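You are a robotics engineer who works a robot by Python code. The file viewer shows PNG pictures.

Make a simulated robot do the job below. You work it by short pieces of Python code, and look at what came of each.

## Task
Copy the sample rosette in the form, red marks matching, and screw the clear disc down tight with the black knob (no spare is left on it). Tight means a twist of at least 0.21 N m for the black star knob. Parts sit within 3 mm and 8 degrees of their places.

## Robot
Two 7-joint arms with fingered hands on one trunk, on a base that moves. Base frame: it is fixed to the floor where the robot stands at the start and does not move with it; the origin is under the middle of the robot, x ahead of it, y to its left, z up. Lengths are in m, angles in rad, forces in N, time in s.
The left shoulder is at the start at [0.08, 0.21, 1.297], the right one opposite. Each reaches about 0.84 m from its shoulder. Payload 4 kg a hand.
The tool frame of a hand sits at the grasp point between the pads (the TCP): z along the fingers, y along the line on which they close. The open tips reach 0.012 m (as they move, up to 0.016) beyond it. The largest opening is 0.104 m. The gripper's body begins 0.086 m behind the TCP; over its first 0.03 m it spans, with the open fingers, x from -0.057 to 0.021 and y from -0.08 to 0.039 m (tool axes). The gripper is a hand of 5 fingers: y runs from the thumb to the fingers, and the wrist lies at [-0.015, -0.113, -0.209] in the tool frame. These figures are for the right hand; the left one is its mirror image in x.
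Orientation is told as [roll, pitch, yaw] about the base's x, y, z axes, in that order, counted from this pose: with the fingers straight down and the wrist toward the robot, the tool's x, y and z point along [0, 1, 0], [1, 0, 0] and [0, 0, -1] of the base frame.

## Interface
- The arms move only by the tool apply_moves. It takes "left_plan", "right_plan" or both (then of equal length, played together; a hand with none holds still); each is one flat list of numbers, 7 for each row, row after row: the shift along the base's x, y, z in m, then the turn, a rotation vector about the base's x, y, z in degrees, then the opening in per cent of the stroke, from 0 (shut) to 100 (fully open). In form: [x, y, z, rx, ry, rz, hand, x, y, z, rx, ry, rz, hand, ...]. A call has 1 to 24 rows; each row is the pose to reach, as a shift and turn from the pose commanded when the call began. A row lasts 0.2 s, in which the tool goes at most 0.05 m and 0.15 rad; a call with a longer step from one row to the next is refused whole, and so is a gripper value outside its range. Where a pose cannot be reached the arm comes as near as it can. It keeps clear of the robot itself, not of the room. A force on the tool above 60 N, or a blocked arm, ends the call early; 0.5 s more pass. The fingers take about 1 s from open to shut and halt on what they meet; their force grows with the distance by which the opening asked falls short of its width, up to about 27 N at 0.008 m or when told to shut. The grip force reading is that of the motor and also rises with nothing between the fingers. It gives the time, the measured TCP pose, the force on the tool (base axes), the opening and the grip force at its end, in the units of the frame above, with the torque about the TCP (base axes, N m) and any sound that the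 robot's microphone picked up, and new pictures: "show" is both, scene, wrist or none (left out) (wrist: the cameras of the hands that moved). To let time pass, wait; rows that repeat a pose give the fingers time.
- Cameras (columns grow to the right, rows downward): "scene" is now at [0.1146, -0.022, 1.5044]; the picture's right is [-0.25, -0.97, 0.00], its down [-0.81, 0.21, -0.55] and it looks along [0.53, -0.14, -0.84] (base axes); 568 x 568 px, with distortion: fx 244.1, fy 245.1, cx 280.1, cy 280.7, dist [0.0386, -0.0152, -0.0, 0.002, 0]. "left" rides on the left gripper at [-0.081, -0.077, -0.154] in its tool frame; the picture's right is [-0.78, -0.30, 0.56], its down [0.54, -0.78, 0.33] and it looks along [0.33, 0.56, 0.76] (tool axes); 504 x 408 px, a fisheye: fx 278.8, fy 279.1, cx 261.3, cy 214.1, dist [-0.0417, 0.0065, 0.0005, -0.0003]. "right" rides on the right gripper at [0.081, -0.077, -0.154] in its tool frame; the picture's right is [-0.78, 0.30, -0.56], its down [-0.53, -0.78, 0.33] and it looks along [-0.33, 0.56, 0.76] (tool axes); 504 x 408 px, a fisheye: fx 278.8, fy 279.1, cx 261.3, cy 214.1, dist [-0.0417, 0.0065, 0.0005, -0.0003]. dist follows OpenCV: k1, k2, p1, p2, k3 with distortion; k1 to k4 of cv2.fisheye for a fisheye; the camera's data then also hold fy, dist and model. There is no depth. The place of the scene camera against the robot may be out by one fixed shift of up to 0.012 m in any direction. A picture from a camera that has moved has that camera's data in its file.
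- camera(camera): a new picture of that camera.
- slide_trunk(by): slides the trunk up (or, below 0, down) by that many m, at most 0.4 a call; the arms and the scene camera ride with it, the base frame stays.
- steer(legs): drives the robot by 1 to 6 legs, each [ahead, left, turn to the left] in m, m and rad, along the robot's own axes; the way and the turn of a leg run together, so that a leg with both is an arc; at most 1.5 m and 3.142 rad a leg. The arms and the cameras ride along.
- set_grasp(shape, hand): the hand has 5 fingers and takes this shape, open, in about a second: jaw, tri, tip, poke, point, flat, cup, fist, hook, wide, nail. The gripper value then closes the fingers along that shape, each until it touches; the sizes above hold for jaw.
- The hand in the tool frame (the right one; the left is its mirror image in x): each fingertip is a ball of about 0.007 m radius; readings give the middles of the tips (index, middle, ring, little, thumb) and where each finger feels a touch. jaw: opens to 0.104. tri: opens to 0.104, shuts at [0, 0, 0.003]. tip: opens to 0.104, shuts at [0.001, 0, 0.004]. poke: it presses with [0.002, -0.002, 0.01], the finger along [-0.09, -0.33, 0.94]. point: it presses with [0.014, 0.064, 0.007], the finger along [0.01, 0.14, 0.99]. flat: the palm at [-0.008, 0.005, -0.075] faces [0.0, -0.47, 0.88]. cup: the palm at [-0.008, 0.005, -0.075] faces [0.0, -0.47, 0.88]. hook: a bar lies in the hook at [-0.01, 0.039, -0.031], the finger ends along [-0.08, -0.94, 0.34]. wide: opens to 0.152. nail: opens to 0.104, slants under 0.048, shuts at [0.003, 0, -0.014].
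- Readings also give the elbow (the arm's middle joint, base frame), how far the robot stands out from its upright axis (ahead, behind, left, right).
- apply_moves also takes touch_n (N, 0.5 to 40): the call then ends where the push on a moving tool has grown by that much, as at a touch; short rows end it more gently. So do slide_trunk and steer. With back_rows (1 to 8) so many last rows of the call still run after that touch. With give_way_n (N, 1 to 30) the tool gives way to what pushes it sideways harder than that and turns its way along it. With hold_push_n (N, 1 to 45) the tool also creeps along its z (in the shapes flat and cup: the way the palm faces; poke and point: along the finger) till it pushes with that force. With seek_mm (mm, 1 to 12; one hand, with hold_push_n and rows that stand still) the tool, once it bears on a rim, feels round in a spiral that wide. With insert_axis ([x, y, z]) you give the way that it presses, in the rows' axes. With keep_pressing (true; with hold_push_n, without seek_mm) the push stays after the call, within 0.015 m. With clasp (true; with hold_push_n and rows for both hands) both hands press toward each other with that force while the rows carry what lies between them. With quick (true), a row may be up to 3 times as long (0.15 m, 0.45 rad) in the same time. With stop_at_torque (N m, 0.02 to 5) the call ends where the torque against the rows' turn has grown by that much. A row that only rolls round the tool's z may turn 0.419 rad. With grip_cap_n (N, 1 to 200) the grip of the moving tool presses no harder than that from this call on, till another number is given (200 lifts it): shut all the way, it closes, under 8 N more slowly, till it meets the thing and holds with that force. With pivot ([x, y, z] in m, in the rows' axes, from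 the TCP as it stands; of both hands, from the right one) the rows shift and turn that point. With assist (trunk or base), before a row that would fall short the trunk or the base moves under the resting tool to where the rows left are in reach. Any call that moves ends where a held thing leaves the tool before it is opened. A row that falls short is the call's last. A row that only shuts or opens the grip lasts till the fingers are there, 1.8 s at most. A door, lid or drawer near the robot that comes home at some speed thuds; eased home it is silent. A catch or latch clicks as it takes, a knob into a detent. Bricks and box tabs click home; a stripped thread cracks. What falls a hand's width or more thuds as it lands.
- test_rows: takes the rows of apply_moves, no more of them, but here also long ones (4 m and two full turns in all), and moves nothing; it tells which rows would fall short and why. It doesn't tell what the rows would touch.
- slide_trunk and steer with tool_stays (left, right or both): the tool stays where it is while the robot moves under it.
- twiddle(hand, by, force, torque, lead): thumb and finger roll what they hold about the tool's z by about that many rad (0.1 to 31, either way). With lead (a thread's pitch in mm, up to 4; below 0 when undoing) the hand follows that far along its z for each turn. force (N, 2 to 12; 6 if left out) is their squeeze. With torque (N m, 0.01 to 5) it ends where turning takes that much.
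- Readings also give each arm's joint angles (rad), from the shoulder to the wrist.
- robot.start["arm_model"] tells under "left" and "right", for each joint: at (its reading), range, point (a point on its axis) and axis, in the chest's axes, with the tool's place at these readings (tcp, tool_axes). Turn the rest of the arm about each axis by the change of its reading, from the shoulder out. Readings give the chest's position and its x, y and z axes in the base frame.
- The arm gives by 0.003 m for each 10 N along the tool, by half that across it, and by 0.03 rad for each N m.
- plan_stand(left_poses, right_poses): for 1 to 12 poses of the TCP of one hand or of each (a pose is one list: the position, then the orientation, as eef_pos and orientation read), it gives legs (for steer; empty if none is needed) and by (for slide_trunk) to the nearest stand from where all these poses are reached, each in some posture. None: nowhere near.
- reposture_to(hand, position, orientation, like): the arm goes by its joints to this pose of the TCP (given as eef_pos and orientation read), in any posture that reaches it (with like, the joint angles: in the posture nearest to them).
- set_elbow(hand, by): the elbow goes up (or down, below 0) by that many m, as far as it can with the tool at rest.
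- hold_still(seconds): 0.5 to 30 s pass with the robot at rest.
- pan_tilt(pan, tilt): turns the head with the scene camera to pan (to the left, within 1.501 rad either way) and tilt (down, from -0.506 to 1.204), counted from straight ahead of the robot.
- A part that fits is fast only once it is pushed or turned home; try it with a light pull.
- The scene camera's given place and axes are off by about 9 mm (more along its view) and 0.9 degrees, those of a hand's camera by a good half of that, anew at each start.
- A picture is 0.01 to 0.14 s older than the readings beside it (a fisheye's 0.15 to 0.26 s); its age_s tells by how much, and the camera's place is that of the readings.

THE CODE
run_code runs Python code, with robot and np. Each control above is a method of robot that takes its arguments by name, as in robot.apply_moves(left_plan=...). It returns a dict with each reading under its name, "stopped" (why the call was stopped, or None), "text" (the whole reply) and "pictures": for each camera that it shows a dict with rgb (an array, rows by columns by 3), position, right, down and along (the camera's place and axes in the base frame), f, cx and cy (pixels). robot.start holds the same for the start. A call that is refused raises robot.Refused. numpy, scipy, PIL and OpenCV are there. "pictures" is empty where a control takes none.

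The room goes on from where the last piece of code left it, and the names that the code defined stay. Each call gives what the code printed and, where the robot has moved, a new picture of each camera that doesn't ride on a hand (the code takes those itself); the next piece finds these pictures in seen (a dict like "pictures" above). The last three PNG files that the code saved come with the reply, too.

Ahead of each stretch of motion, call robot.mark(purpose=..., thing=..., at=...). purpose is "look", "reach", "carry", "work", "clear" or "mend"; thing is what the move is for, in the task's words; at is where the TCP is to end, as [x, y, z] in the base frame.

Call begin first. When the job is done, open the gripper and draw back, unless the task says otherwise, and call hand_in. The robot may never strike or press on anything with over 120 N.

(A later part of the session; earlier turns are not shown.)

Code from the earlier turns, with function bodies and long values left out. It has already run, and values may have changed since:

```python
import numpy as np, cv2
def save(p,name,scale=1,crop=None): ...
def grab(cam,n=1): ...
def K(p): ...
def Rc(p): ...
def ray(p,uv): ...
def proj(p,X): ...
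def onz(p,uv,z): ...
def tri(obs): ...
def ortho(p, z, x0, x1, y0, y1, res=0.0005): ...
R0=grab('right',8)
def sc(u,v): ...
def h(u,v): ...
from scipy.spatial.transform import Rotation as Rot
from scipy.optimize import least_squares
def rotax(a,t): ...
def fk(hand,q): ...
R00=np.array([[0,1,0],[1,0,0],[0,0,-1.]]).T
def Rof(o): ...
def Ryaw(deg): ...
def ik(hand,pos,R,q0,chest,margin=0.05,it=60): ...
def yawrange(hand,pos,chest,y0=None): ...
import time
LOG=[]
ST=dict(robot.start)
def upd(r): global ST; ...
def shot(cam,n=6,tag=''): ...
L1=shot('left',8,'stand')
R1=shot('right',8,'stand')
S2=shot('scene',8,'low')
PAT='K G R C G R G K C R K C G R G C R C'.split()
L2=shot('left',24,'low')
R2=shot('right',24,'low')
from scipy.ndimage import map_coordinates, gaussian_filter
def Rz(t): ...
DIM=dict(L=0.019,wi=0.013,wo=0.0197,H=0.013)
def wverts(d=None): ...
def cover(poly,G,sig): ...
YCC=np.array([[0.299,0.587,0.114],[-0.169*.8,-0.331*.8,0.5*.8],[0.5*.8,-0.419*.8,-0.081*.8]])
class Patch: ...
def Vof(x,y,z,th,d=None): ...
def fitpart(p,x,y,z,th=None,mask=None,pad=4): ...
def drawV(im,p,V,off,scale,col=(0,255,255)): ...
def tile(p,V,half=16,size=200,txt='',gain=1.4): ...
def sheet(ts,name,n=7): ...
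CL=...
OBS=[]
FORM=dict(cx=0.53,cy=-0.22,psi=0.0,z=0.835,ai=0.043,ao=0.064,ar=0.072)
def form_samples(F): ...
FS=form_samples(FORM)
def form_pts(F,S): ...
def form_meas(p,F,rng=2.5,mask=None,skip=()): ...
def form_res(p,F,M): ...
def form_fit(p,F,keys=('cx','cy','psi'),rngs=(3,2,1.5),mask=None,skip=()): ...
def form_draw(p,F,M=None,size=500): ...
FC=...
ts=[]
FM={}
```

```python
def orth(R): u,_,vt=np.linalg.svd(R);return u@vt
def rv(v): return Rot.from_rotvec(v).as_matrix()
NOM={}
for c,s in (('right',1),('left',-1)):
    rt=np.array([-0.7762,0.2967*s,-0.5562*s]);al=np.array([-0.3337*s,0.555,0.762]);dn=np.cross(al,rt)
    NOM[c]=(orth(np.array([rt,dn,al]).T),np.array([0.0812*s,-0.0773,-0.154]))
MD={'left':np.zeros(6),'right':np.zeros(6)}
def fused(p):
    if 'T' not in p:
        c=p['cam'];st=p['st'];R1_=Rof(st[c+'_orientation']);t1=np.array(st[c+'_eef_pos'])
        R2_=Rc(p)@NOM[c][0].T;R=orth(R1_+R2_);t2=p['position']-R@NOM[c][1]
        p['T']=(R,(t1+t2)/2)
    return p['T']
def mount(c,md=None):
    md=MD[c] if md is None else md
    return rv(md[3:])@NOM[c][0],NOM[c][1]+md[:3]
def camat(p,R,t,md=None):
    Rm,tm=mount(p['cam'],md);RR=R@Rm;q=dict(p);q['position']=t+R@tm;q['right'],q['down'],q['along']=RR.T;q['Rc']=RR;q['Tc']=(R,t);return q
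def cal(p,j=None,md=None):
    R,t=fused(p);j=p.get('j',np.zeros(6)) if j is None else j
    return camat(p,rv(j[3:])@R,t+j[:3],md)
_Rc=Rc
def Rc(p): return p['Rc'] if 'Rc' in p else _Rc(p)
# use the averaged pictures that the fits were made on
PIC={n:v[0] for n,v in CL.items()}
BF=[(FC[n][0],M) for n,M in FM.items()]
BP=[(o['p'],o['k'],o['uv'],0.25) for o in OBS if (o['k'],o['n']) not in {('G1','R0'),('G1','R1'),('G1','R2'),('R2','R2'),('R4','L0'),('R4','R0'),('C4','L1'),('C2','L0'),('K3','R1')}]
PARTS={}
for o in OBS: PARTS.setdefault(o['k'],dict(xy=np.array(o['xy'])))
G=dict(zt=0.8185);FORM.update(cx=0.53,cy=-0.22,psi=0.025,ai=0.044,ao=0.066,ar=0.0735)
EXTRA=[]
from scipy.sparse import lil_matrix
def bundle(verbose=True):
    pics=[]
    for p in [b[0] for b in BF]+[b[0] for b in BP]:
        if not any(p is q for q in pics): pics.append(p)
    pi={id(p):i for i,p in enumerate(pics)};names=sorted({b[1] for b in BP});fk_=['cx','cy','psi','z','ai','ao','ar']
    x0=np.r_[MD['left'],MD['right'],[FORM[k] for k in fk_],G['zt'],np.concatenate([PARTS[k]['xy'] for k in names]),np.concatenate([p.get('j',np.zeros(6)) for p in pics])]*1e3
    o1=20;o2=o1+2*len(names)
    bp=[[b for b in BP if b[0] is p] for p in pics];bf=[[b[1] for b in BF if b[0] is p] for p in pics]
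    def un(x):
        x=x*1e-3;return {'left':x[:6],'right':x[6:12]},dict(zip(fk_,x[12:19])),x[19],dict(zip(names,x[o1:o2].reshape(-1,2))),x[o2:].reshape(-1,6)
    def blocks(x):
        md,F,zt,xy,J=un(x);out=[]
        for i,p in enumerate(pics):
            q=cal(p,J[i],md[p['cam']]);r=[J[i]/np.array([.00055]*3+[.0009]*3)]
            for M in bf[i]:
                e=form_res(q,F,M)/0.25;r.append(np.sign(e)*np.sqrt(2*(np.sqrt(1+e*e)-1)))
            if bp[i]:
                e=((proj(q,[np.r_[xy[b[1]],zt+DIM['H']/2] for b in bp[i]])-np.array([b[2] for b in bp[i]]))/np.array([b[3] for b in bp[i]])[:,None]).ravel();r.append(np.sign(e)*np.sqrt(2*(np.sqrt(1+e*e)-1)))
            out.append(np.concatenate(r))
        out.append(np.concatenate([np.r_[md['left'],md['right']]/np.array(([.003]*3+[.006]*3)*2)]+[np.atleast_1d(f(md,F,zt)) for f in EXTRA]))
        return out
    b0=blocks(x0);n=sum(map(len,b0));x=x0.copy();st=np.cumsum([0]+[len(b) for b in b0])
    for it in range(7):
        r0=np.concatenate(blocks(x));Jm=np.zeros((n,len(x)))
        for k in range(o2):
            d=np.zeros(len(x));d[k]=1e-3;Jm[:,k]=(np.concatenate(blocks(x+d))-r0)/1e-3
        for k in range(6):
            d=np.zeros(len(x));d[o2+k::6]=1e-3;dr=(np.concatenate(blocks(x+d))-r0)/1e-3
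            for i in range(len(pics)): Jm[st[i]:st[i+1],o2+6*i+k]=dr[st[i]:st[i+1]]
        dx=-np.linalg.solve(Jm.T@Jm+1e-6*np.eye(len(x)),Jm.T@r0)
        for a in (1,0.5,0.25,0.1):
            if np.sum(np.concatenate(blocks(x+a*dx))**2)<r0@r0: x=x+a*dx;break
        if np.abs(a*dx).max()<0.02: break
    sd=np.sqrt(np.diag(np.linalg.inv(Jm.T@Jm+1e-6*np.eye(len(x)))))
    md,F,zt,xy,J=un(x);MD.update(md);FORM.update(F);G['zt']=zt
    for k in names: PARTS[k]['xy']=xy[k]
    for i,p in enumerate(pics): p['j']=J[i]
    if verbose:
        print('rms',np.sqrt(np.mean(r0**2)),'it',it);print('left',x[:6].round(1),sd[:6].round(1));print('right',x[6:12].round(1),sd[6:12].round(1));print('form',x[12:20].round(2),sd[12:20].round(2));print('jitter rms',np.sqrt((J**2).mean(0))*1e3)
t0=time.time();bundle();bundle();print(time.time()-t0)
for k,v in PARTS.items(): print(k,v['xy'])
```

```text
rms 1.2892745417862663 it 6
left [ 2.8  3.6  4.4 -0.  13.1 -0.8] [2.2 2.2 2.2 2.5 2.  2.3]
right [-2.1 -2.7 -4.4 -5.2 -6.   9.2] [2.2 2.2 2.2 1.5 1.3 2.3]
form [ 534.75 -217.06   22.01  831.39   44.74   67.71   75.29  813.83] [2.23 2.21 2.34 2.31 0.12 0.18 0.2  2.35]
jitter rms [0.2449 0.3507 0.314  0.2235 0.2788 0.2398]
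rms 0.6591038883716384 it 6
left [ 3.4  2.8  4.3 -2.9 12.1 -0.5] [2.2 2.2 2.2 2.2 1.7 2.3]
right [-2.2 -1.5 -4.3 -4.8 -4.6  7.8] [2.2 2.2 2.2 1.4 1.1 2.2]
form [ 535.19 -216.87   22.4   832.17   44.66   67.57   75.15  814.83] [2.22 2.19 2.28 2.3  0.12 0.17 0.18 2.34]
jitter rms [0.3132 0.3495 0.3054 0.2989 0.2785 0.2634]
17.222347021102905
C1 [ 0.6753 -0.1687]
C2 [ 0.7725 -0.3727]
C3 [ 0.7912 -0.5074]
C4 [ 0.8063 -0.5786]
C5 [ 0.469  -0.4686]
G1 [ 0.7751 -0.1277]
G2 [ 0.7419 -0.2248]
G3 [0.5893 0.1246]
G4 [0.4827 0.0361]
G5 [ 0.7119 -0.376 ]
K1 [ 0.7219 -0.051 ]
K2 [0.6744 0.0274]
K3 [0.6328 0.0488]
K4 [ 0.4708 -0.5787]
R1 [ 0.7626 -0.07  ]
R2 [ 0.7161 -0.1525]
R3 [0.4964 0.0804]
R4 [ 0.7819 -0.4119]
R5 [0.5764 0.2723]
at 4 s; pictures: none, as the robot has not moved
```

```python
def bundle(verbose=True,iters=6):
    pics=[]
    for p in [b[0] for b in BF]+[b[0] for b in BP]:
        if not any(p is q for q in pics): pics.append(p)
    names=sorted({b[1] for b in BP});fk_=['cx','cy','psi','z','ai','ao','ar']
    x=np.r_[MD['left'],MD['right'],[FORM[k] for k in fk_],G['zt'],np.concatenate([PARTS[k]['xy'] for k in names]),np.concatenate([p.get('j',np.zeros(6)) for p in pics])]*1e3
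    o1=20;o2=o1+2*len(names)
    bp=[[b for b in BP if b[0] is p] for p in pics];bf=[[b[1] for b in BF if b[0] is p] for p in pics]
    def un(x):
        x=x*1e-3;return {'left':x[:6],'right':x[6:12]},dict(zip(fk_,x[12:19])),x[19],dict(zip(names,x[o1:o2].reshape(-1,2))),x[o2:].reshape(-1,6)
    def blocks(x):
        md,F,zt,xy,J=un(x);out=[]
        for i,p in enumerate(pics):
            q=cal(p,J[i],md[p['cam']]);r=[J[i]/np.array([.00055]*3+[.0009]*3)]
            for M in bf[i]: r.append(form_res(q,F,M)/0.25)
            if bp[i]: r.append(((proj(q,[np.r_[xy[b[1]],zt+DIM['H']/2] for b in bp[i]])-np.array([b[2] for b in bp[i]]))/np.array([b[3] for b in bp[i]])[:,None]).ravel())
            out.append(np.concatenate(r))
        out.append(np.concatenate([np.r_[md['left'],md['right']]/np.array(([.003]*3+[.006]*3)*2)]+[np.atleast_1d(f(md,F,zt)) for f in EXTRA]))
        return out
    b0=blocks(x);n=sum(map(len,b0));st=np.cumsum([0]+[len(b) for b in b0]);rob=np.ones(n,bool);rob[st[-2]:]=False
    for i in range(len(pics)): rob[st[i]:st[i]+6]=False
    for it in range(iters):
        r0=np.concatenate(blocks(x))
        if it in (0,2):
            Jm=np.zeros((n,len(x)))
            for k in range(o2):
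                d=np.zeros(len(x));d[k]=1e-3;Jm[:,k]=(np.concatenate(blocks(x+d))-r0)/1e-3
            for k in range(6):
                d=np.zeros(len(x));d[o2+k::6]=1e-3;dr=(np.concatenate(blocks(x+d))-r0)/1e-3
                for i in range(len(pics)): Jm[st[i]:st[i+1],o2+6*i+k]=dr[st[i]:st[i+1]]
        w=np.where(rob,1/np.sqrt(1+r0**2) if it<2 else 1/(1+(r0/1.5)**2),1);Hh=Jm.T@(Jm*w[:,None])+1e-6*np.eye(len(x))
        x=x-np.linalg.solve(Hh,Jm.T@(w*r0))
    sd=np.sqrt(np.diag(np.linalg.inv(Hh)))
    md,F,zt,xy,J=un(x);MD.update(md);FORM.update(F);G['zt']=zt
    for k in names: PARTS[k]['xy']=xy[k]
    for i,p in enumerate(pics): p['j']=J[i]
    if verbose:
        print('rms %.2f'%np.sqrt(np.mean(r0**2)),'left',x[:6].round(1),sd[:6].round(1),'right',x[6:12].round(1),sd[6:12].round(1));print(' form',x[12:20].round(2),sd[12:20].round(2),'jit',(np.sqrt((J**2).mean(0))*1e3).round(2))
bundle(iters=10)
# wedge size from the sharpest views
def fitdim(sel):
    Ps=[]
    for p,k,th in sel:
        q=cal(p);x,y,t,c,_=fitpart(q,*PARTS[k]['xy'],G['zt'],th);Ps.append((Patch(q,Vof(x,y,G['zt'],t),4),x,y,t))
    def f(a):
        d=dict(L=a[0]*1e-3,wi=a[1]*1e-3,wo=a[2]*1e-3,H=a[3]*1e-3)
        return np.concatenate([P.res(Vof(x+a[5+3*i]*1e-3,y+a[6+3*i]*1e-3,G['zt'],t+a[7+3*i]*0.1,d),a[4]) for i,(P,x,y,t) in enumerate(Ps)])
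    r=least_squares(f,np.r_[[DIM[k]*1e3 for k in('L','wi','wo','H')],0.65,np.zeros(3*len(Ps))],loss='soft_l1',f_scale=8,max_nfev=20);return r.x[:5]
good=[o for o in OBS if any(b[0] is o['p'] and b[1]==o['k'] for b in BP)]
for col in 'CRGK':
    for cam in 'LR':
        print(col,cam,fitdim([(o['p'],o['k'],o['th']) for o in good if o['k'][0]==col and o['n'][0]==cam]))
```

```text
rms 0.64 left [ 2.8  2.1  4.3 -2.8 11.7 -0.5] [2.2 2.2 2.2 2.2 1.7 2.3] right [-2.8 -2.1 -4.3 -4.8 -4.7  7.9] [2.2 2.2 2.2 1.4 1.1 2.2]
 form [ 534.52 -217.59   22.39  832.22   44.65   67.55   75.13  814.88] [2.22 2.19 2.27 2.3  0.12 0.16 0.18 2.34] jit [0.31 0.34 0.28 0.28 0.27 0.28]
C L [22.3565 13.6619 21.2816 11.9384  0.6406]
C R [22.196  13.4044 20.9405 13.1757  0.6526]
R L [22.714  14.1599 21.6926  7.9509  1.1721]
R R [22.0052 13.6033 20.8086 11.8098  0.9586]
G L [22.1859 13.5116 21.171   9.7268  0.8466]
G R [20.4819 13.4146 20.7705 12.6459  0.7926]
K L [21.9702 14.1303 21.6215  9.7871  0.8084]
K R [21.5059 12.3326 20.6371 12.9107  0.5023]
at 4 s; pictures: none, as the robot has not moved
```

```python
DIM.update(L=0.0217,wi=0.0134,wo=0.021,H=0.012)
robot.mark(purpose='reach',thing='first cream part of the rosette',at=[0.469,-0.469,0.83])
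r=upd(robot.set_grasp(shape='tip',hand='right'))
r=upd(robot.set_grasp(shape='tip',hand='left'));print(r['text'])
R3=shot('right',8,'tip');L3=shot('left',8,'tip')
def tips_img(p,scale=2):
    q=cal(p);R,t=q['Tc'];im=cv2.resize(p['rgb'],None,fx=scale,fy=scale,interpolation=cv2.INTER_CUBIC)
    for f in p['st'][p['cam']+'_fingertips']:
        X=t+R@np.array(f);uv=proj(q,X)[0];rad=0.007/np.linalg.norm(X-q['position'])*p['f']
        cv2.circle(im,tuple(np.round(((uv+.5)*scale-.5)*16).astype(int).tolist()),int(rad*scale*16),(0,255,255),1,cv2.LINE_AA,4)
    return im
save(tips_img(R3),'r.png');save(tips_img(L3),'l.png')
```

```text
t: 5.8
left_eef_pos: [0.6433, -0.1494, 1.0295]
left_orientation: [0.003, 0.001, 0.0]
left_contact_force: [0.3, 0.0, -0.9]
left_ft_torque: [0.0, 0.02, 0.01]
left_grip_width: 0.0976
left_finger_force: 0.0
left_shape: tip
left_fingertips: [[-0.0002, 0.0584, 0.0019], [0.0087, -0.0034, -0.0451], [0.0245, -0.007, -0.0535], [0.0358, -0.0091, -0.0572], [0.0002, -0.0594, 0.0025]]
left_joint angles: [-0.307, 0.915, -0.082, 1.529, -0.166, -1.829, 0.284]
left_elbow: [0.3638, -0.0548, 0.9986]
right_eef_pos: [0.4105, -0.4596, 0.9515]
right_orientation: [0.003, 0.001, -0.001]
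right_contact_force: [0.5, -0.1, 0.5]
right_ft_torque: [0.01, -0.03, 0.01]
right_grip_width: 0.1038
right_finger_force: 0.2
right_shape: tip
right_fingertips: [[0.0007, 0.0579, 0.0023], [-0.0087, -0.0039, -0.0468], [-0.0253, -0.0085, -0.0562], [-0.0359, -0.0091, -0.0616], [-0.0008, -0.0602, 0.0021]]
right_joint angles: [0.129, 0.127, 0.297, 2.463, 0.239, -1.977, -0.271]
right_elbow: [0.1689, -0.4082, 0.8996]
trunk travel left (down, up): [-0.572, 0.268]
robot x, y, heading: [0.0718, -0.2007, 0.001]
stands out: [0.639, 0.27, 0.29, 0.322]
chest position: [0.0726, -0.2015, 1.1976]
chest axes: [[1.0, 0.0002, -0.0022], [-0.0002, 1.0, 0.0005], [0.0022, -0.0005, 1.0]]
head pan, tilt: [-0.257, 0.99]
at 7 s; pictures: scene, r.png, l.png
```

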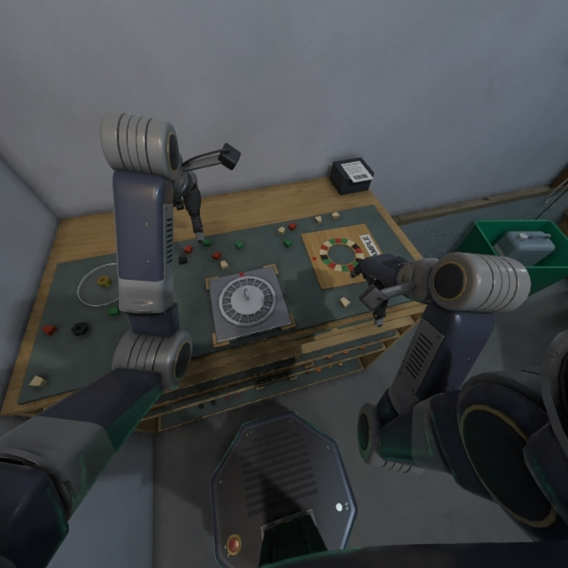

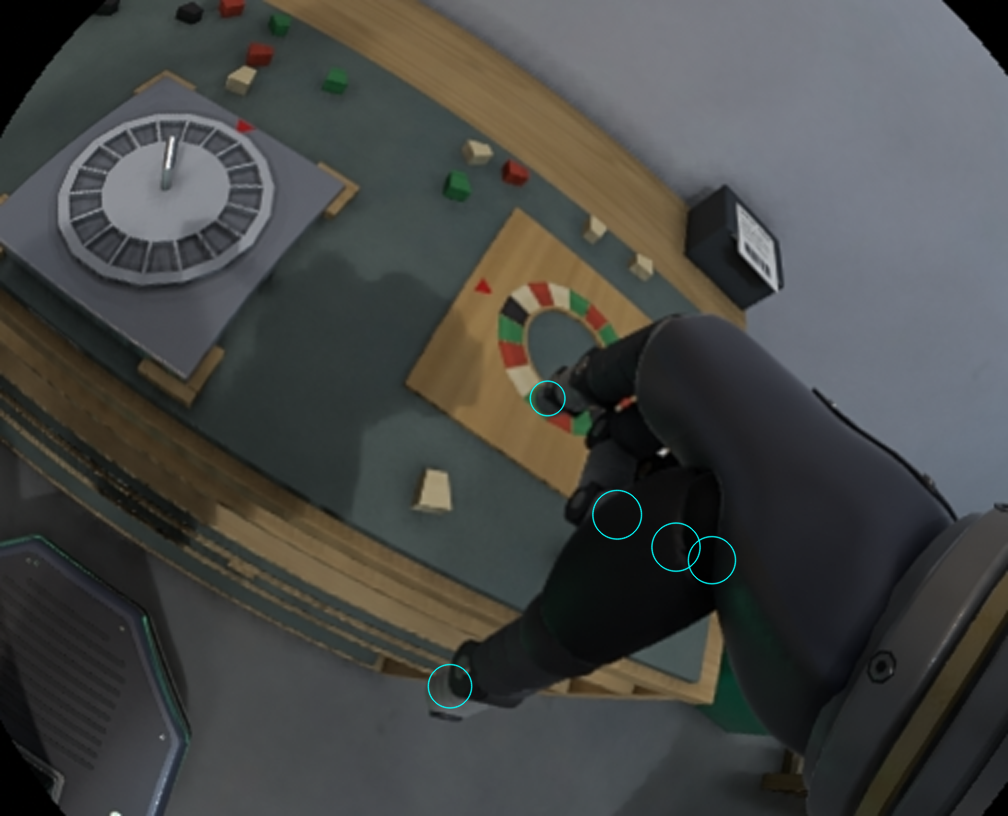

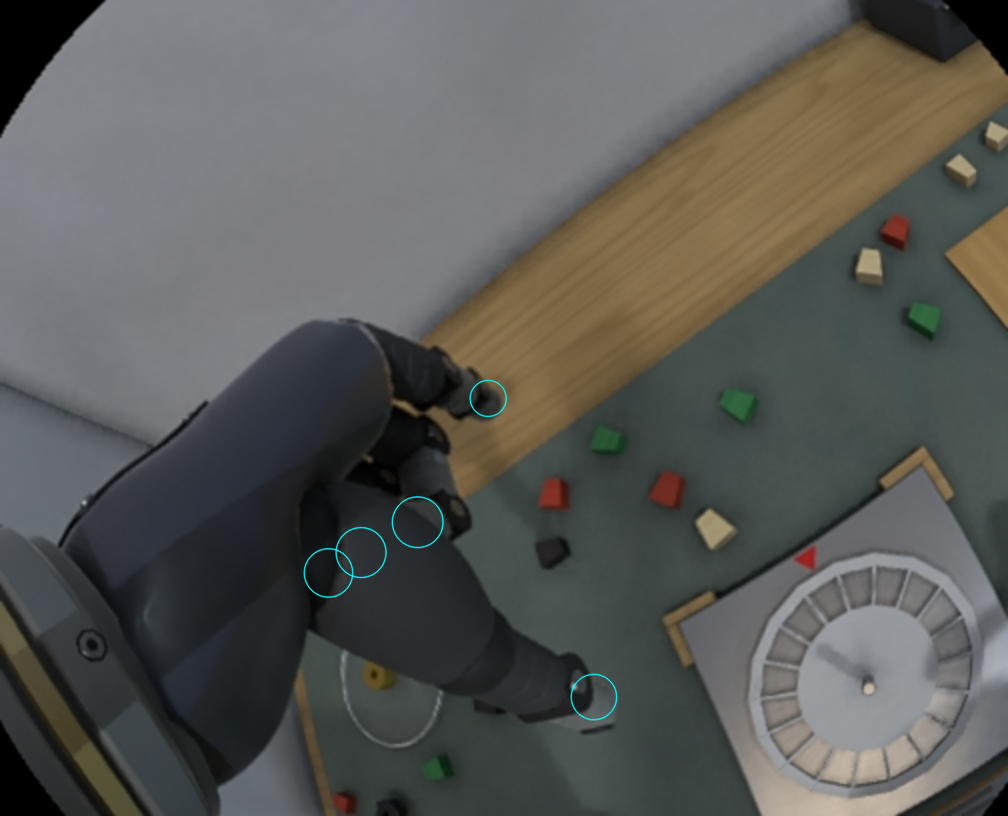

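```python
def fitmulti(k,ps,ths):
    x,y=PARTS[k]['xy'];z=G['zt'];qs=[cal(p) for p in ps];out=[]
    Ps=[Patch(q,np.vstack([Vof(x,y,z,t) for t in np.radians([0,45,90,135,180,270])]),2) for q in qs]
    for t in ths:
        r=least_squares(lambda a:np.concatenate([P.res(Vof(x+a[1+2*i]*1e-3,y+a[2+2*i]*1e-3,z,t+a[0]*0.1),0.7) for i,P in enumerate(Ps)]),np.zeros(1+2*len(Ps)),loss='soft_l1',f_scale=8,max_nfev=15)
        out.append((round(np.sqrt(2*r.cost/r.fun.size),2),round((np.degrees(t+r.x[0]*0.1)+180)%360-180,1)))
    return sorted(out)
for k in PARTS:
    ps=[b[0] for b in BP if b[1]==k]
    o=fitmulti(k,ps,np.radians(np.arange(0,360,45)));PARTS[k]['th']=np.radians(o[0][1])
    print(k,len(ps),PARTS[k]['xy'],[(float(a),float(b)) for a,b in o[:4]])
X=onz(S2,[(37,381)],0.822)[0];print(X, onz(S2,[(50,329),(80,328),(345,301)],0.822))
print(fitpart(S2,X[0],X[1],0.815))
save(ortho(S2,0.826,0.38,0.66,0.10,0.36,0.0004),'s.png')
```

```text
C1 6 [ 0.6746 -0.1695] [(2.58, -167.9), (2.58, -167.9), (5.56, -0.4), (5.57, 27.8)]
C2 5 [ 0.7719 -0.3734] [(2.6, 134.9), (2.6, 134.9), (2.6, 134.9), (4.83, -37.0)]
C3 4 [ 0.7905 -0.5081] [(3.1, 2.3), (3.1, 2.3), (5.0, -161.3), (5.0, -161.3)]
C4 2 [ 0.7974 -0.5709] [(3.58, -76.8), (3.58, -76.8), (4.13, 94.6), (4.13, 94.6)]
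C5 2 [ 0.4684 -0.4693] [(2.25, -159.9), (2.25, -159.9), (5.99, 4.1), (6.17, 17.1)]
G1 3 [ 0.7744 -0.1284] [(1.4, 46.7), (1.4, 46.7), (1.4, 46.7), (2.17, -115.4)]
G2 6 [ 0.7412 -0.2255] [(1.54, -149.2), (1.54, -149.2), (2.24, 110.0), (2.24, 110.2)]
G3 4 [0.5885 0.1236] [(1.32, -85.8), (1.32, -85.8), (1.32, -85.8), (2.04, 174.4)]
G4 2 [0.482  0.0353] [(2.31, 136.9), (2.31, 136.9), (2.31, 136.9), (3.09, 36.6)]
G5 5 [ 0.7112 -0.3767] [(1.79, -149.9), (1.79, -149.9), (2.55, 10.3), (2.55, 10.3)]
K1 5 [ 0.7211 -0.0517] [(1.62, 86.7), (1.62, 86.8), (2.85, -76.2), (2.95, -172.0)]
K2 3 [0.6737 0.0267] [(1.27, 108.1), (1.27, 108.1), (2.38, -58.4), (2.4, -64.6)]
K3 2 [0.6321 0.0481] [(1.31, -104.9), (1.31, -104.9), (2.52, 151.4), (2.52, 151.5)]
K4 1 [ 0.4701 -0.5793] [(1.66, -36.4), (1.66, -36.4), (1.66, -36.4), (2.9, -140.6)]
R1 5 [ 0.7618 -0.0707] [(1.84, 150.0), (1.84, 150.0), (2.8, -15.7), (2.8, -14.4)]
R2 5 [ 0.7153 -0.1532] [(2.31, 130.6), (2.31, 130.6), (2.31, 130.6), (3.28, -38.6)]
R3 2 [0.4957 0.0797] [(2.27, -129.5), (2.27, -129.5), (2.27, -129.5), (3.33, 48.8)]
R4 4 [ 0.7812 -0.4126] [(2.11, 113.9), (2.11, 113.9), (3.08, -145.0), (3.08, -145.0)]
R5 2 [0.5756 0.2714] [(2.72, -121.3), (2.72, -121.3), (3.04, -19.3), (3.04, -19.1)]
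[0.4348 0.2699 0.822 ] [[ 0.5607  0.2714  0.822 ]
 [ 0.5446  0.2007  0.822 ]
 [ 0.4466 -0.4714  0.822 ]]
(np.float64(0.43398391019171473), np.float64(0.2677332937266313), np.float64(1.1255770334367368), np.float64(1.6811319484504235), np.float64(1.8018652336481038))
at 7 s; pictures: s.png
```

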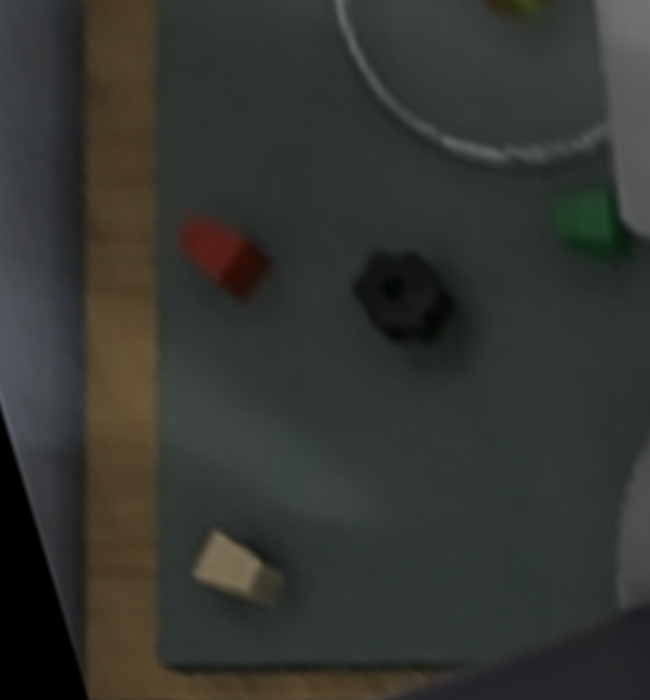

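```python
PARTS['C6']=dict(xy=np.array([0.449,0.27]),th=np.radians(64))
chest=np.array(ST['chest position'])+[-0.003,0,0.002]
def pocket(k,F=None):
    F=F or FORM;a=F['psi']+np.radians(20*k);r=(F['ai']+F['ao'])/2
    return np.array([F['cx']+r*np.cos(a),F['cy']+r*np.sin(a)]),a
YR={}
for hand in ('right','left'):
    for k,v in PARTS.items():
        YR[hand,k]=yawrange(hand,np.r_[v['xy'],0.85],chest)
    print(hand,{k:(YR[hand,k],round(np.degrees(PARTS[k]['th']))) for k in PARTS if YR[hand,k]})
    for k in range(18): YR[hand,k]=yawrange(hand,np.r_[pocket(k)[0],0.87],chest)
    print(hand,{k:YR[hand,k] for k in range(18)})
```

```text
right {'C1': ([-60, 100], -168), 'C2': ([-60, 50], 135), 'C3': ([-60, 30], 2), 'C4': ([-50, 10], -77), 'C5': ([-210, 190], -160), 'G1': ([0, 30], 47), 'G2': ([-50, 70], -149), 'G3': ([40, 50], -86), 'G4': ([-50, 140], 137), 'G5': ([-90, 80], -150), 'K1': ([0, 50], 87), 'K2': ([10, 50], 108), 'K3': ([0, 70], -105), 'K4': ([-230, 170], -36), 'R2': ([-40, 80], 131), 'R3': ([-20, 120], -130), 'R4': ([-60, 50], 114)}
right {0: [-130, 160], 1: [-120, 160], 2: [-120, 160], 3: [-130, 170], 4: [-140, 200], 5: [-140, 210], 6: [-150, 220], 7: [-160, 230], 8: [-160, 230], 9: [-170, 230], 10: [-170, 230], 11: [-170, 220], 12: [-170, 220], 13: [-170, 220], 14: [-170, 210], 15: [-160, 200], 16: [-150, 200], 17: [-140, 180]}
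left {'C1': ([-100, 80], -168), 'C5': ([-130, 30], -160), 'G1': ([-50, 40], 47), 'G2': ([-60, 40], -149), 'G3': ([-160, 190], -86), 'G4': ([-200, 200], 137), 'G5': ([-50, -10], -150), 'K1': ([-80, 80], 87), 'K2': ([-100, 120], 108), 'K3': ([-130, 150], -105), 'K4': ([-80, -20], -36), 'R1': ([-60, 60], 150), 'R2': ([-80, 70], 131), 'R3': ([-190, 210], -130), 'R5': ([-90, 160], -121), 'C6': ([-160, 230], 64)}
left {0: [-150, 110], 1: [-160, 130], 2: [-190, 140], 3: [-200, 150], 4: [-210, 160], 5: [-220, 160], 6: [-230, 170], 7: [-230, 170], 8: [-230, 160], 9: [-230, 160], 10: [-230, 150], 11: [-230, 140], 12: [-220, 140], 13: [-200, 130], 14: [-170, 110], 15: [-160, 100], 16: [-150, 100], 17: [-150, 110]}
at 7 s; pictures: none, as the robot has not moved
```

```python
def redc(p,uv,r=9):
    u0,v0=np.round(uv).astype(int);a=p['rgb'][v0-r:v0+r+1,u0-r:u0+r+1].astype(float);w=a[...,0]-(a[...,1]+a[...,2])/2;w=np.clip(w-0.25*w.max(),0,None)
    vv,uu=np.mgrid[v0-r:v0+r+1,u0-r:u0+r+1];return np.array([(w*uu).sum(),(w*vv).sum()])/w.sum()
ob=[]
for n in ('L0','L1','L2','R0','R1','R2'):
    q=cal(PIC[n]);ob.append((q,redc(q,proj(q,[FORM['cx']+0.085,FORM['cy']+0.002,0.829])[0])))
print('mark',tri(ob))
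print('stud top',tri([(cal(PIC['R2']),(10+607/8-.5,30+300/8-.5)),(cal(PIC['L2']),(350+675/8-.5,260+680/8-.5)),(cal(PIC['R0']),(110+612/6-.5,90+412/6-.5))]))
PLAN_R=[('C5',11,'B'),('K4',0,'A'),('G5',12,'B'),('C2',8,'B'),('R4',9,'B'),('C3',17,'A'),('C1',15,'B')]
PLAN_L=[('G4',4,'B'),('R3',16,'A'),('G3',14,'A'),('K2',7,'B'),('R2',2,'B'),('R1',5,'B'),('G2',6,'B'),('G1',1,'A'),('K3',10,'B'),('C6',3,'A'),('R5',13,'B')]
assert sorted(k for _,k,_ in PLAN_R+PLAN_L)==list(range(18)) and all(PAT[k]==n[0] for n,k,_ in PLAN_R+PLAN_L)
def wrap(a): return (a+np.pi)%(2*np.pi)-np.pi
def hyaw(th,typ): return wrap(th+(np.pi if typ=='B' else 0))
def yawof(R): return np.arctan2(R[1,1],R[0,1])
OPEN={'left':100.,'right':100.}
def cur(hand): return Rof(ST[hand+'_orientation']),np.array(ST[hand+'_eef_pos'])
def arc(R0,p0,yaw1,p1,ztr,o0,o1,vmax=0.045,wmax=0.135,R1=None):
    """rows of one flowing move: up, across (turning on the way), down"""
    p1=np.array(p1,float);U0=np.r_[p0[:2],max(ztr,p0[2])];U1=np.r_[p1[:2],max(ztr,p1[2])]
    if p0[2]>ztr+0.02: U0=p0+(U1-p0)*0.2
    s=np.linspace(0,1,401);from math import comb
    B=np.array([comb(5,i)*s**i*(1-s)**(5-i) for i in range(6)]).T;P=B@np.array([p0,U0,U0,U1,U1,p1]);w=B[:,3:].sum(1)
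    y0=yawof(R0);dy=yaw1-y0;R1=Rz(yaw1)@R00 if R1 is None else R1
    tilt=Rot.from_matrix(R1@(Rz(dy)@R0).T).as_rotvec()
    ds=np.maximum(np.linalg.norm(np.diff(P,axis=0),axis=1)/vmax,np.hypot(dy,np.linalg.norm(tilt))*np.diff(w)/wmax);S=np.r_[0,np.cumsum(ds)]
    n=int(np.ceil(S[-1]+1.9));v=np.ones(n);v[0]=0.45;v[-1]=0.25
    if n>3: v[-2]=0.6;v[1]=0.85
    c=np.cumsum(v)/v.sum()*S[-1];si=np.interp(c,S,s);rows=[]
    for a in si:
        p=np.array([np.interp(a,s,P[:,i]) for i in range(3)]);ww=np.interp(a,s,w)
        rr=np.degrees(Rot.from_matrix(rv(tilt*ww)@Rz(dy*ww)).as_rotvec())
        rows.append(np.r_[p-p0,rr,o0+(o1-o0)*min(1,ww*1.3)])
    return np.array(rows)
def padrows(a,n): return np.vstack([a]+[a[-1:]]*(n-len(a)))
def play(right=None,left=None,**kw):
    plans={h_:np.array(a,float) for h_,a in (('right',right),('left',left)) if a is not None}
    n=max(len(a) for a in plans.values());plans={h_:padrows(a,n) for h_,a in plans.items()}
    i=0
    while i<n:
        j=min(n,i+24);args={}
        for h_,a in plans.items():
            b=a[i:j].copy()
            if i:
                b[:,:3]-=a[i-1,:3];b[:,3:6]=np.degrees((Rot.from_rotvec(np.radians(b[:,3:6]))*Rot.from_rotvec(np.radians(a[i-1,3:6])).inv()).as_rotvec())
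            args[h_+'_plan']=[float(x) for x in b.ravel()];OPEN[h_]=b[-1,6]
        r=upd(robot.apply_moves(**args,**kw));i=j
        if r.get('stopped'): break
    return r
def test(right=None,left=None):
    a={h_+'_plan':[float(x) for x in np.array(v)[np.unique(np.linspace(0,len(v)-1,min(24,len(v))).round().astype(int))].ravel()] for h_,v in (('right',right),('left',left)) if v is not None}
    return robot.test_rows(**a)['text']
def brief(hand):
    s=ST;print('t',s['t'],hand,'pos',s[hand+'_eef_pos'],'ori',np.degrees(s[hand+'_orientation']).round(1),'F',s[hand+'_contact_force'],'w',s[hand+'_grip_width'],'fg',s[hand+'_finger_force'],'chest z',s['chest position'][2])
for hand,plan in (('right',PLAN_R),('left',PLAN_L)):
    for n,k,typ in plan:
        a=arc(*cur(hand),hyaw(PARTS[n]['th'],typ),np.r_[PARTS[n]['xy'],0.83],0.915,100,31)
        print(hand,n,round(np.degrees(hyaw(PARTS[n]['th'],typ))),'->',k,round(np.degrees(hyaw(pocket(k)[1],typ))),len(a),test(**{hand:a})[:260])
```

```text
mark (array([ 0.6224, -0.2154,  0.8272]), [array([ 0. , -0.1]), array([0.1, 0.1]), array([-0.2, -0. ]), array([-0. , -0.1]), array([0.1, 0.1]), array([-0.1,  0.1])])
stud top (array([ 0.5349, -0.2178,  0.8804]), [array([ 1. , -1.5]), array([ 0.3, -0.2]), array([-1.,  1.])])
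right C5 20 -> 11 41 6 every row is in reach
right fingertips at the last pose, as now bent (base frame): [[0.522, -0.448, 0.829], [0.467, -0.479, 0.878], [0.469, -0.495, 0.887], [0.472, -0.506, 0.893], [0.412, -0.49, 0.829]]
right K4 -36 -> 0 1 8 every row is in reach
right fingertips at the last pose, as now bent (base frame): [[0.517, -0.613, 0.829], [0.461, -0.584, 0.878], [0.448, -0.594, 0.887], [0.441, -0.603, 0.893], [0.421, -0.544, 0.829]]
right G5 30 -> 12 61 11 every row is in reach
right fingertips at the last pose, as now bent (base frame): [[0.761, -0.347, 0.829], [0.712, -0.386, 0.878], [0.716, -0.402, 0.887], [0.721, -0.412, 0.893], [0.659, -0.407, 0.829]]
right C2 -45 -> 8 -19 12 every row is in reach
right fingertips at the last pose, as now bent (base frame): [[0.813, -0.414, 0.829], [0.762, -0.377, 0.878], [0.748, -0.385, 0.887], [0.74, -0.392, 0.893], [0.729, -0.331, 0.829]]
right R4 -66 -> 9 1 13 every row is in reach
right fingertips at the last pose, as now bent (base frame): [[0.805, -0.465, 0.829], [0.771, -0.412, 0.878], [0.755, -0.415, 0.887], [0.744, -0.419, 0.893], [0.757, -0.358, 0.829]]
right C3 2 -> 17 -19 12 every row is in reach
right fingertips at the last pose, as now bent (base frame): [[0.848, -0.505, 0.829], [0.786, -0.517, 0.878], [0.783, -0.533, 0.887], [0.783, -0.544, 0.893], [0.73, -0.51, 0.829]]
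right C1 12 -> 15 121 12 every row is in reach
right fingertips at the last pose, as now bent (base frame): [[0.731, -0.156, 0.829], [0.672, -0.179, 0.878], [0.672, -0.195, 0.887], [0.673, -0.206, 0.893], [0.616, -0.182, 0.829]]
left G4 -43 -> 4 -99 10 every row is in reach
left fingertips at the last pose, as now bent (base frame): [[0.523, -0.003, 0.828], [0.485, 0.045, 0.877], [0.493, 0.059, 0.885], [0.5, 0.069, 0.891], [0.437, 0.077, 0.828]]
left R3 -130 -> 16 -39 20 every row is in reach
left fingertips at the last pose, as now bent (base frame): [[0.458, 0.036, 0.828], [0.504, 0.077, 0.877], [0.519, 0.07, 0.885], [0.529, 0.064, 0.891], [0.533, 0.127, 0.828]]
left G3 -86 -> 14 -79 15 every row is in reach
left fingertips at the last pose, as now bent (base frame): [[0.592, 0.067, 0.828], [0.596, 0.128, 0.877], [0.612, 0.133, 0.885], [0.624, 0.136, 0.891], [0.583, 0.184, 0.828]]
left K2 -72 -> 7 -39 13 every row is in reach
left fingertips at the last pose, as now bent (base frame): [[0.691, -0.028, 0.828], [0.68, 0.033, 0.877], [0.694, 0.042, 0.885], [0.705, 0.048, 0.891], [0.654, 0.085, 0.828]]
left R2 -49 -> 2 -139 10 every row is in reach
left fingertips at the last pose, as now bent (base frame): [[0.752, -0.196, 0.828], [0.719, -0.144, 0.877], [0.729, -0.131, 0.885], [0.737, -0.121, 0.891], [0.675, -0.107, 0.828]]
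left R1 -30 -> 5 -79 8 every row is in reach
left fingertips at the last pose, as now bent (base frame): [[0.811, -0.099, 0.828], [0.763, -0.06, 0.877], [0.767, -0.045, 0.885], [0.772, -0.033, 0.891], [0.709, -0.04, 0.828]]
left G2 31 -> 6 -59 8 every row is in reach
left fingertips at the last pose, as now bent (base frame): [[0.79, -0.195, 0.828], [0.733, -0.218, 0.877], [0.721, -0.207, 0.885], [0.714, -0.197, 0.891], [0.689, -0.255, 0.828]]
left G1 47 -> 1 21 10 every row is in reach
left fingertips at the last pose, as now bent (base frame): [[0.813, -0.085, 0.828], [0.765, -0.123, 0.877], [0.75, -0.115, 0.885], [0.74, -0.109, 0.891], [0.732, -0.171, 0.828]]
left K3 75 -> 10 21 13 every row is in reach
left fingertips at the last pose, as now bent (base frame): [[0.646, 0.105, 0.828], [0.622, 0.048, 0.877], [0.605, 0.049, 0.885], [0.593, 0.05, 0.891], [0.616, -0.009, 0.828]]
left C6 64 -> 3 61 14 every row is in reach
left fingertips at the last pose, as now bent (base frame): [[0.473, 0.323, 0.828], [0.439, 0.272, 0.877], [0.422, 0.276, 0.885], [0.411, 0.279, 0.891], [0.422, 0.217, 0.828]]
left R5 59 -> 13 81 13 every row is in reach
left fingertips at the last pose, as now bent (base frame): [[0.605, 0.322, 0.828], [0.565, 0.274, 0.877], [0.55, 0.279, 0.885], [0.538, 0.284, 0.891], [0.543, 0.221, 0.828]]
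at 10 s; pictures: scene
```

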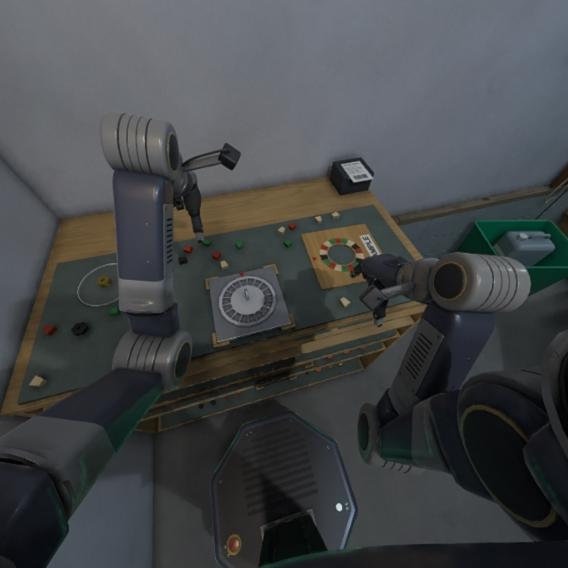

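```python
ZTR=0.93;OPK=32.
robot.mark(purpose='reach',thing='cream part for the rosette (left hand: green part)',at=[*PARTS['C5']['xy'].round(3).tolist(),0.855])
a=arc(*cur('right'),hyaw(PARTS['C5']['th'],'B'),np.r_[PARTS['C5']['xy'],0.855],0.92,100,OPK,vmax=0.025)
b=arc(*cur('left'),hyaw(PARTS['G4']['th'],'B'),np.r_[PARTS['G4']['xy'],0.86],0.94,100,OPK)
print(len(a),len(b));r=play(right=a,left=b);brief('right');brief('left');print(ST['right_fingertips'],ST['left_fingertips'])
R4_=shot('right',8,'hover C5');L4_=shot('left',8,'hover G4')
save(tips_img(R4_),'r.png');save(tips_img(L4_),'l.png')
```

```text
7 10
t 13.5 right pos [0.4683, -0.4697, 0.8558] ori [-0.2  0.  19.9] F [0.1, 0.8, 0.2] w 0.0342 fg 0.1 chest z 1.1968
t 13.5 left pos [0.4801, 0.0359, 0.8599] ori [ -0.1  -0.2 -42.9] F [-0.1, -0.6, 0.0] w 0.0302 fg 0.0 chest z 1.1968
[[-0.0001, 0.0232, 0.0053], [-0.0087, -0.0039, -0.0468], [-0.0253, -0.0066, -0.0549], [-0.0367, -0.0088, -0.0621], [0.0004, -0.024, 0.0028]] [[0.0005, 0.0231, 0.0032], [0.0086, -0.0035, -0.0462], [0.0255, -0.0073, -0.0547], [0.037, -0.0081, -0.0621], [-0.0007, -0.0243, 0.0025]]
at 14 s; pictures: scene, r.png, l.png
```

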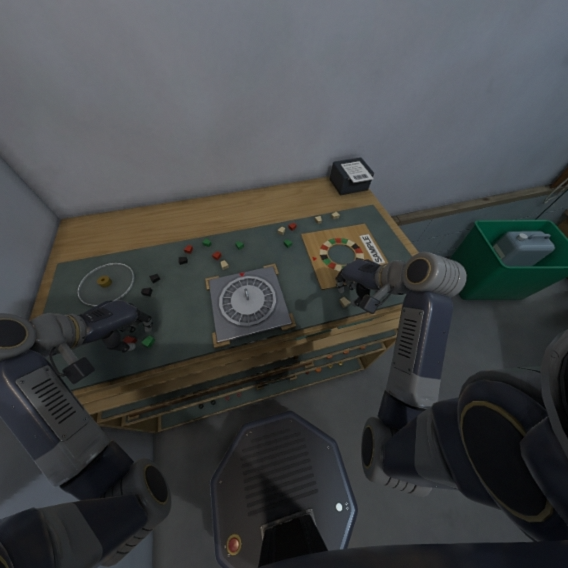

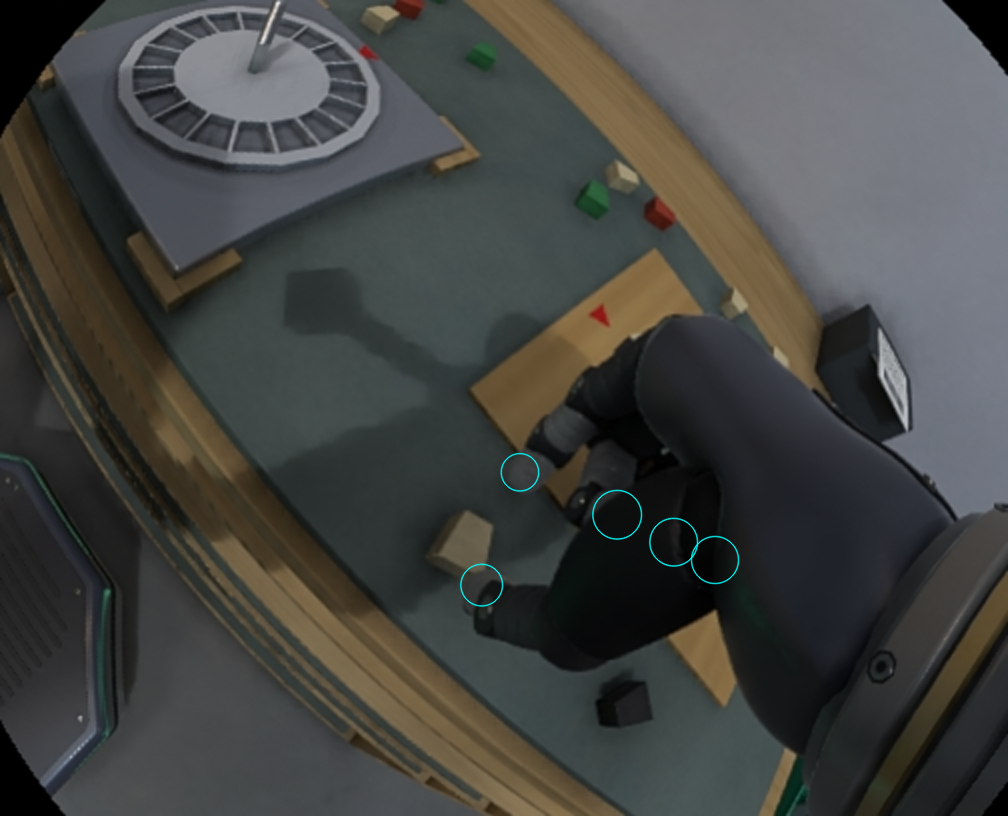

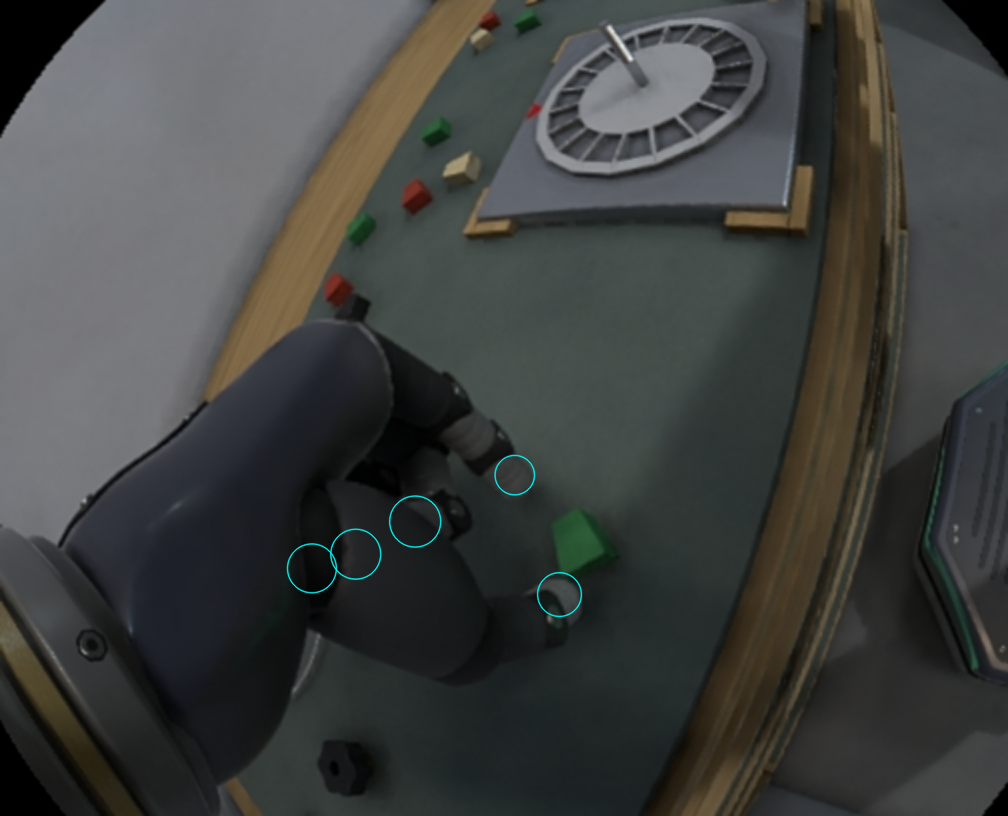

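```python
HP={'right':[(1008,495),(950,500),(820,383),(722,308),(662,308),(560,398),(522,438),(535,478),(552,490),(560,525),(535,580),(490,580),(468,620),(480,645),(545,664),(580,678),(705,628),(735,704),(800,765),(798,816),(1008,816)],
    'left':[(0,520),(60,535),(200,395),(310,313),(360,313),(470,380),(520,435),(505,470),(470,480),(478,530),(490,585),(550,590),(575,620),(565,655),(500,672),(460,692),(320,640),(290,725),(225,785),(225,816),(0,816)]}
def handmask(p,grow=1.25,body=True):
    q=cal(p);R,t=q['Tc'];m=np.zeros(p['rgb'].shape[:2],np.uint8)
    if body: cv2.fillPoly(m,[(np.array(HP[p['cam']])/2).astype(np.int32)],1)
    for i in (0,4):
        X=t+R@np.array(p['st'][p['cam']+'_fingertips'][i]);uv=proj(q,X)[0];rad=0.007/np.linalg.norm(X-q['position'])*p['f']*grow
        cv2.circle(m,tuple(np.round(uv).astype(int).tolist()),int(round(rad)),1,-1)
    return m>0
GONE=set();PLACED={}
def partmask(p,q,skip=None,loose=True):
    m=np.zeros(p['rgb'].shape[:2],np.uint8)
    Vs=[Vof(*PARTS[k]['xy'],G['zt'],PARTS[k]['th']) for k in PARTS if k not in GONE and k!=skip and loose]+[Vof(*pocket(k)[0],FORM['z']-0.005,pocket(k)[1]) for k in PLACED if k!=skip]
    for V in Vs:
        if (V.mean(0)-q['position'])@q['along']>0.03: cv2.fillPoly(m,[np.round(cv2.convexHull(proj(q,V).astype(np.float32))).astype(np.int32)],1)
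    return cv2.dilate(m,np.ones((3,3),np.uint8))>0
def inview(q,X,mg=12):
    if (np.array(X)-q['position'])@q['along']<0.05: return False
    u,v=proj(q,X)[0];return mg<u<504-mg and mg<v<408-mg and np.hypot(u-252,v-204)<280-mg
def add_view(p,parts=True,form=True,extra=None,maxd=0.45,show=True):
    q=cal(p);hm=handmask(p);ts=[]
    if extra is not None: hm=hm|extra
    if form:
        try:
            F,M,e=form_fit(q,FORM,mask=hm|partmask(p,q),rngs=(3.5,2,1.5))
            print(' form',len(M),'pts, med %.2f'%e,'shift mm',np.array([F['cx']-FORM['cx'],F['cy']-FORM['cy']])*1e3,'deg %.2f'%np.degrees(F['psi']-FORM['psi']))
            if len(M)>=15 and e<0.25: BF.append((p,M));ts.append(form_draw(q,F,M,200))
        except Exception as ex: print(' no form',type(ex).__name__)
    for k,v in PARTS.items():
        X=np.r_[v['xy'],G['zt']+0.006]
        if not parts or k in GONE or not inview(q,X) or np.linalg.norm(X-q['position'])>maxd: continue
        uv=np.round(proj(q,Vof(*v['xy'],G['zt'],v['th']))).astype(int)
        if hm[uv[:,1].clip(0,407),uv[:,0].clip(0,503)].mean()>0.3: continue
        x,y,t,c,_=fitpart(q,*v['xy'],G['zt'],v['th'],mask=hm|partmask(p,q,k))
        d=np.array([x,y])-v['xy'];print(' ',k,'shift',(d*1e3).round(1),'dth %.1f'%np.degrees(wrap(t-v['th'])),'c %.1f'%c,'dist %.2f'%np.linalg.norm(X-q['position']))
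        p.setdefault('fit',{})[k]=(proj(q,[x,y,G['zt']+DIM['H']/2])[0],t)
        if np.linalg.norm(d)<0.008: BP.append((p,k,p['fit'][k][0],0.3))
        ts.append(tile(q,Vof(x,y,G['zt'],t),int(np.ptp(uv,axis=0).max()*0.5+8),200,k))
    return ts
ts=add_view(R4_)+add_view(L4_);sheet(ts,'s.png',7);bundle()
```

```text
form 87 pts, med 0.08 shift mm [-1.1998 -1.5658] deg -0.04
  C5 shift [-0.8 -1.9] dth 0.6 c 1.7 dist 0.22
  G5 shift [ 2.  -1.1] dth -0.3 c 1.7 dist 0.40
  K4 shift [-0.6 -2.9] dth -2.1 c 2.4 dist 0.27
 form 89 pts, med 0.15 shift mm [-0.7551  3.3329] deg -0.08
  C1 shift [ 0.6 -0. ] dth 1.4 c 2.4 dist 0.41
  G4 shift [0.6 0.2] dth 0.2 c 2.2 dist 0.22
  R1 shift [ 0.8 -0.1] dth -2.9 c 3.7 dist 0.44
  R2 shift [0.9 0.3] dth -0.0 c 1.9 dist 0.43
rms 0.63 left [ 1.   4.3  3.6 -0.9 10.1 -0.6] [1.  1.  2.1 1.1 1.  1.9] right [-5.5 -1.7 -3.6 -6.3 -4.3  8.1] [1.3 1.2 2.1 0.9 0.8 1.9]
 form [ 535.93 -220.11   22.18  831.01   44.86   67.71   75.43  814.86] [0.96 0.99 1.94 2.19 0.08 0.11 0.12 2.2 ] jit [0.32 0.38 0.45 0.35 0.34 0.29]
at 14 s; pictures: s.png
```

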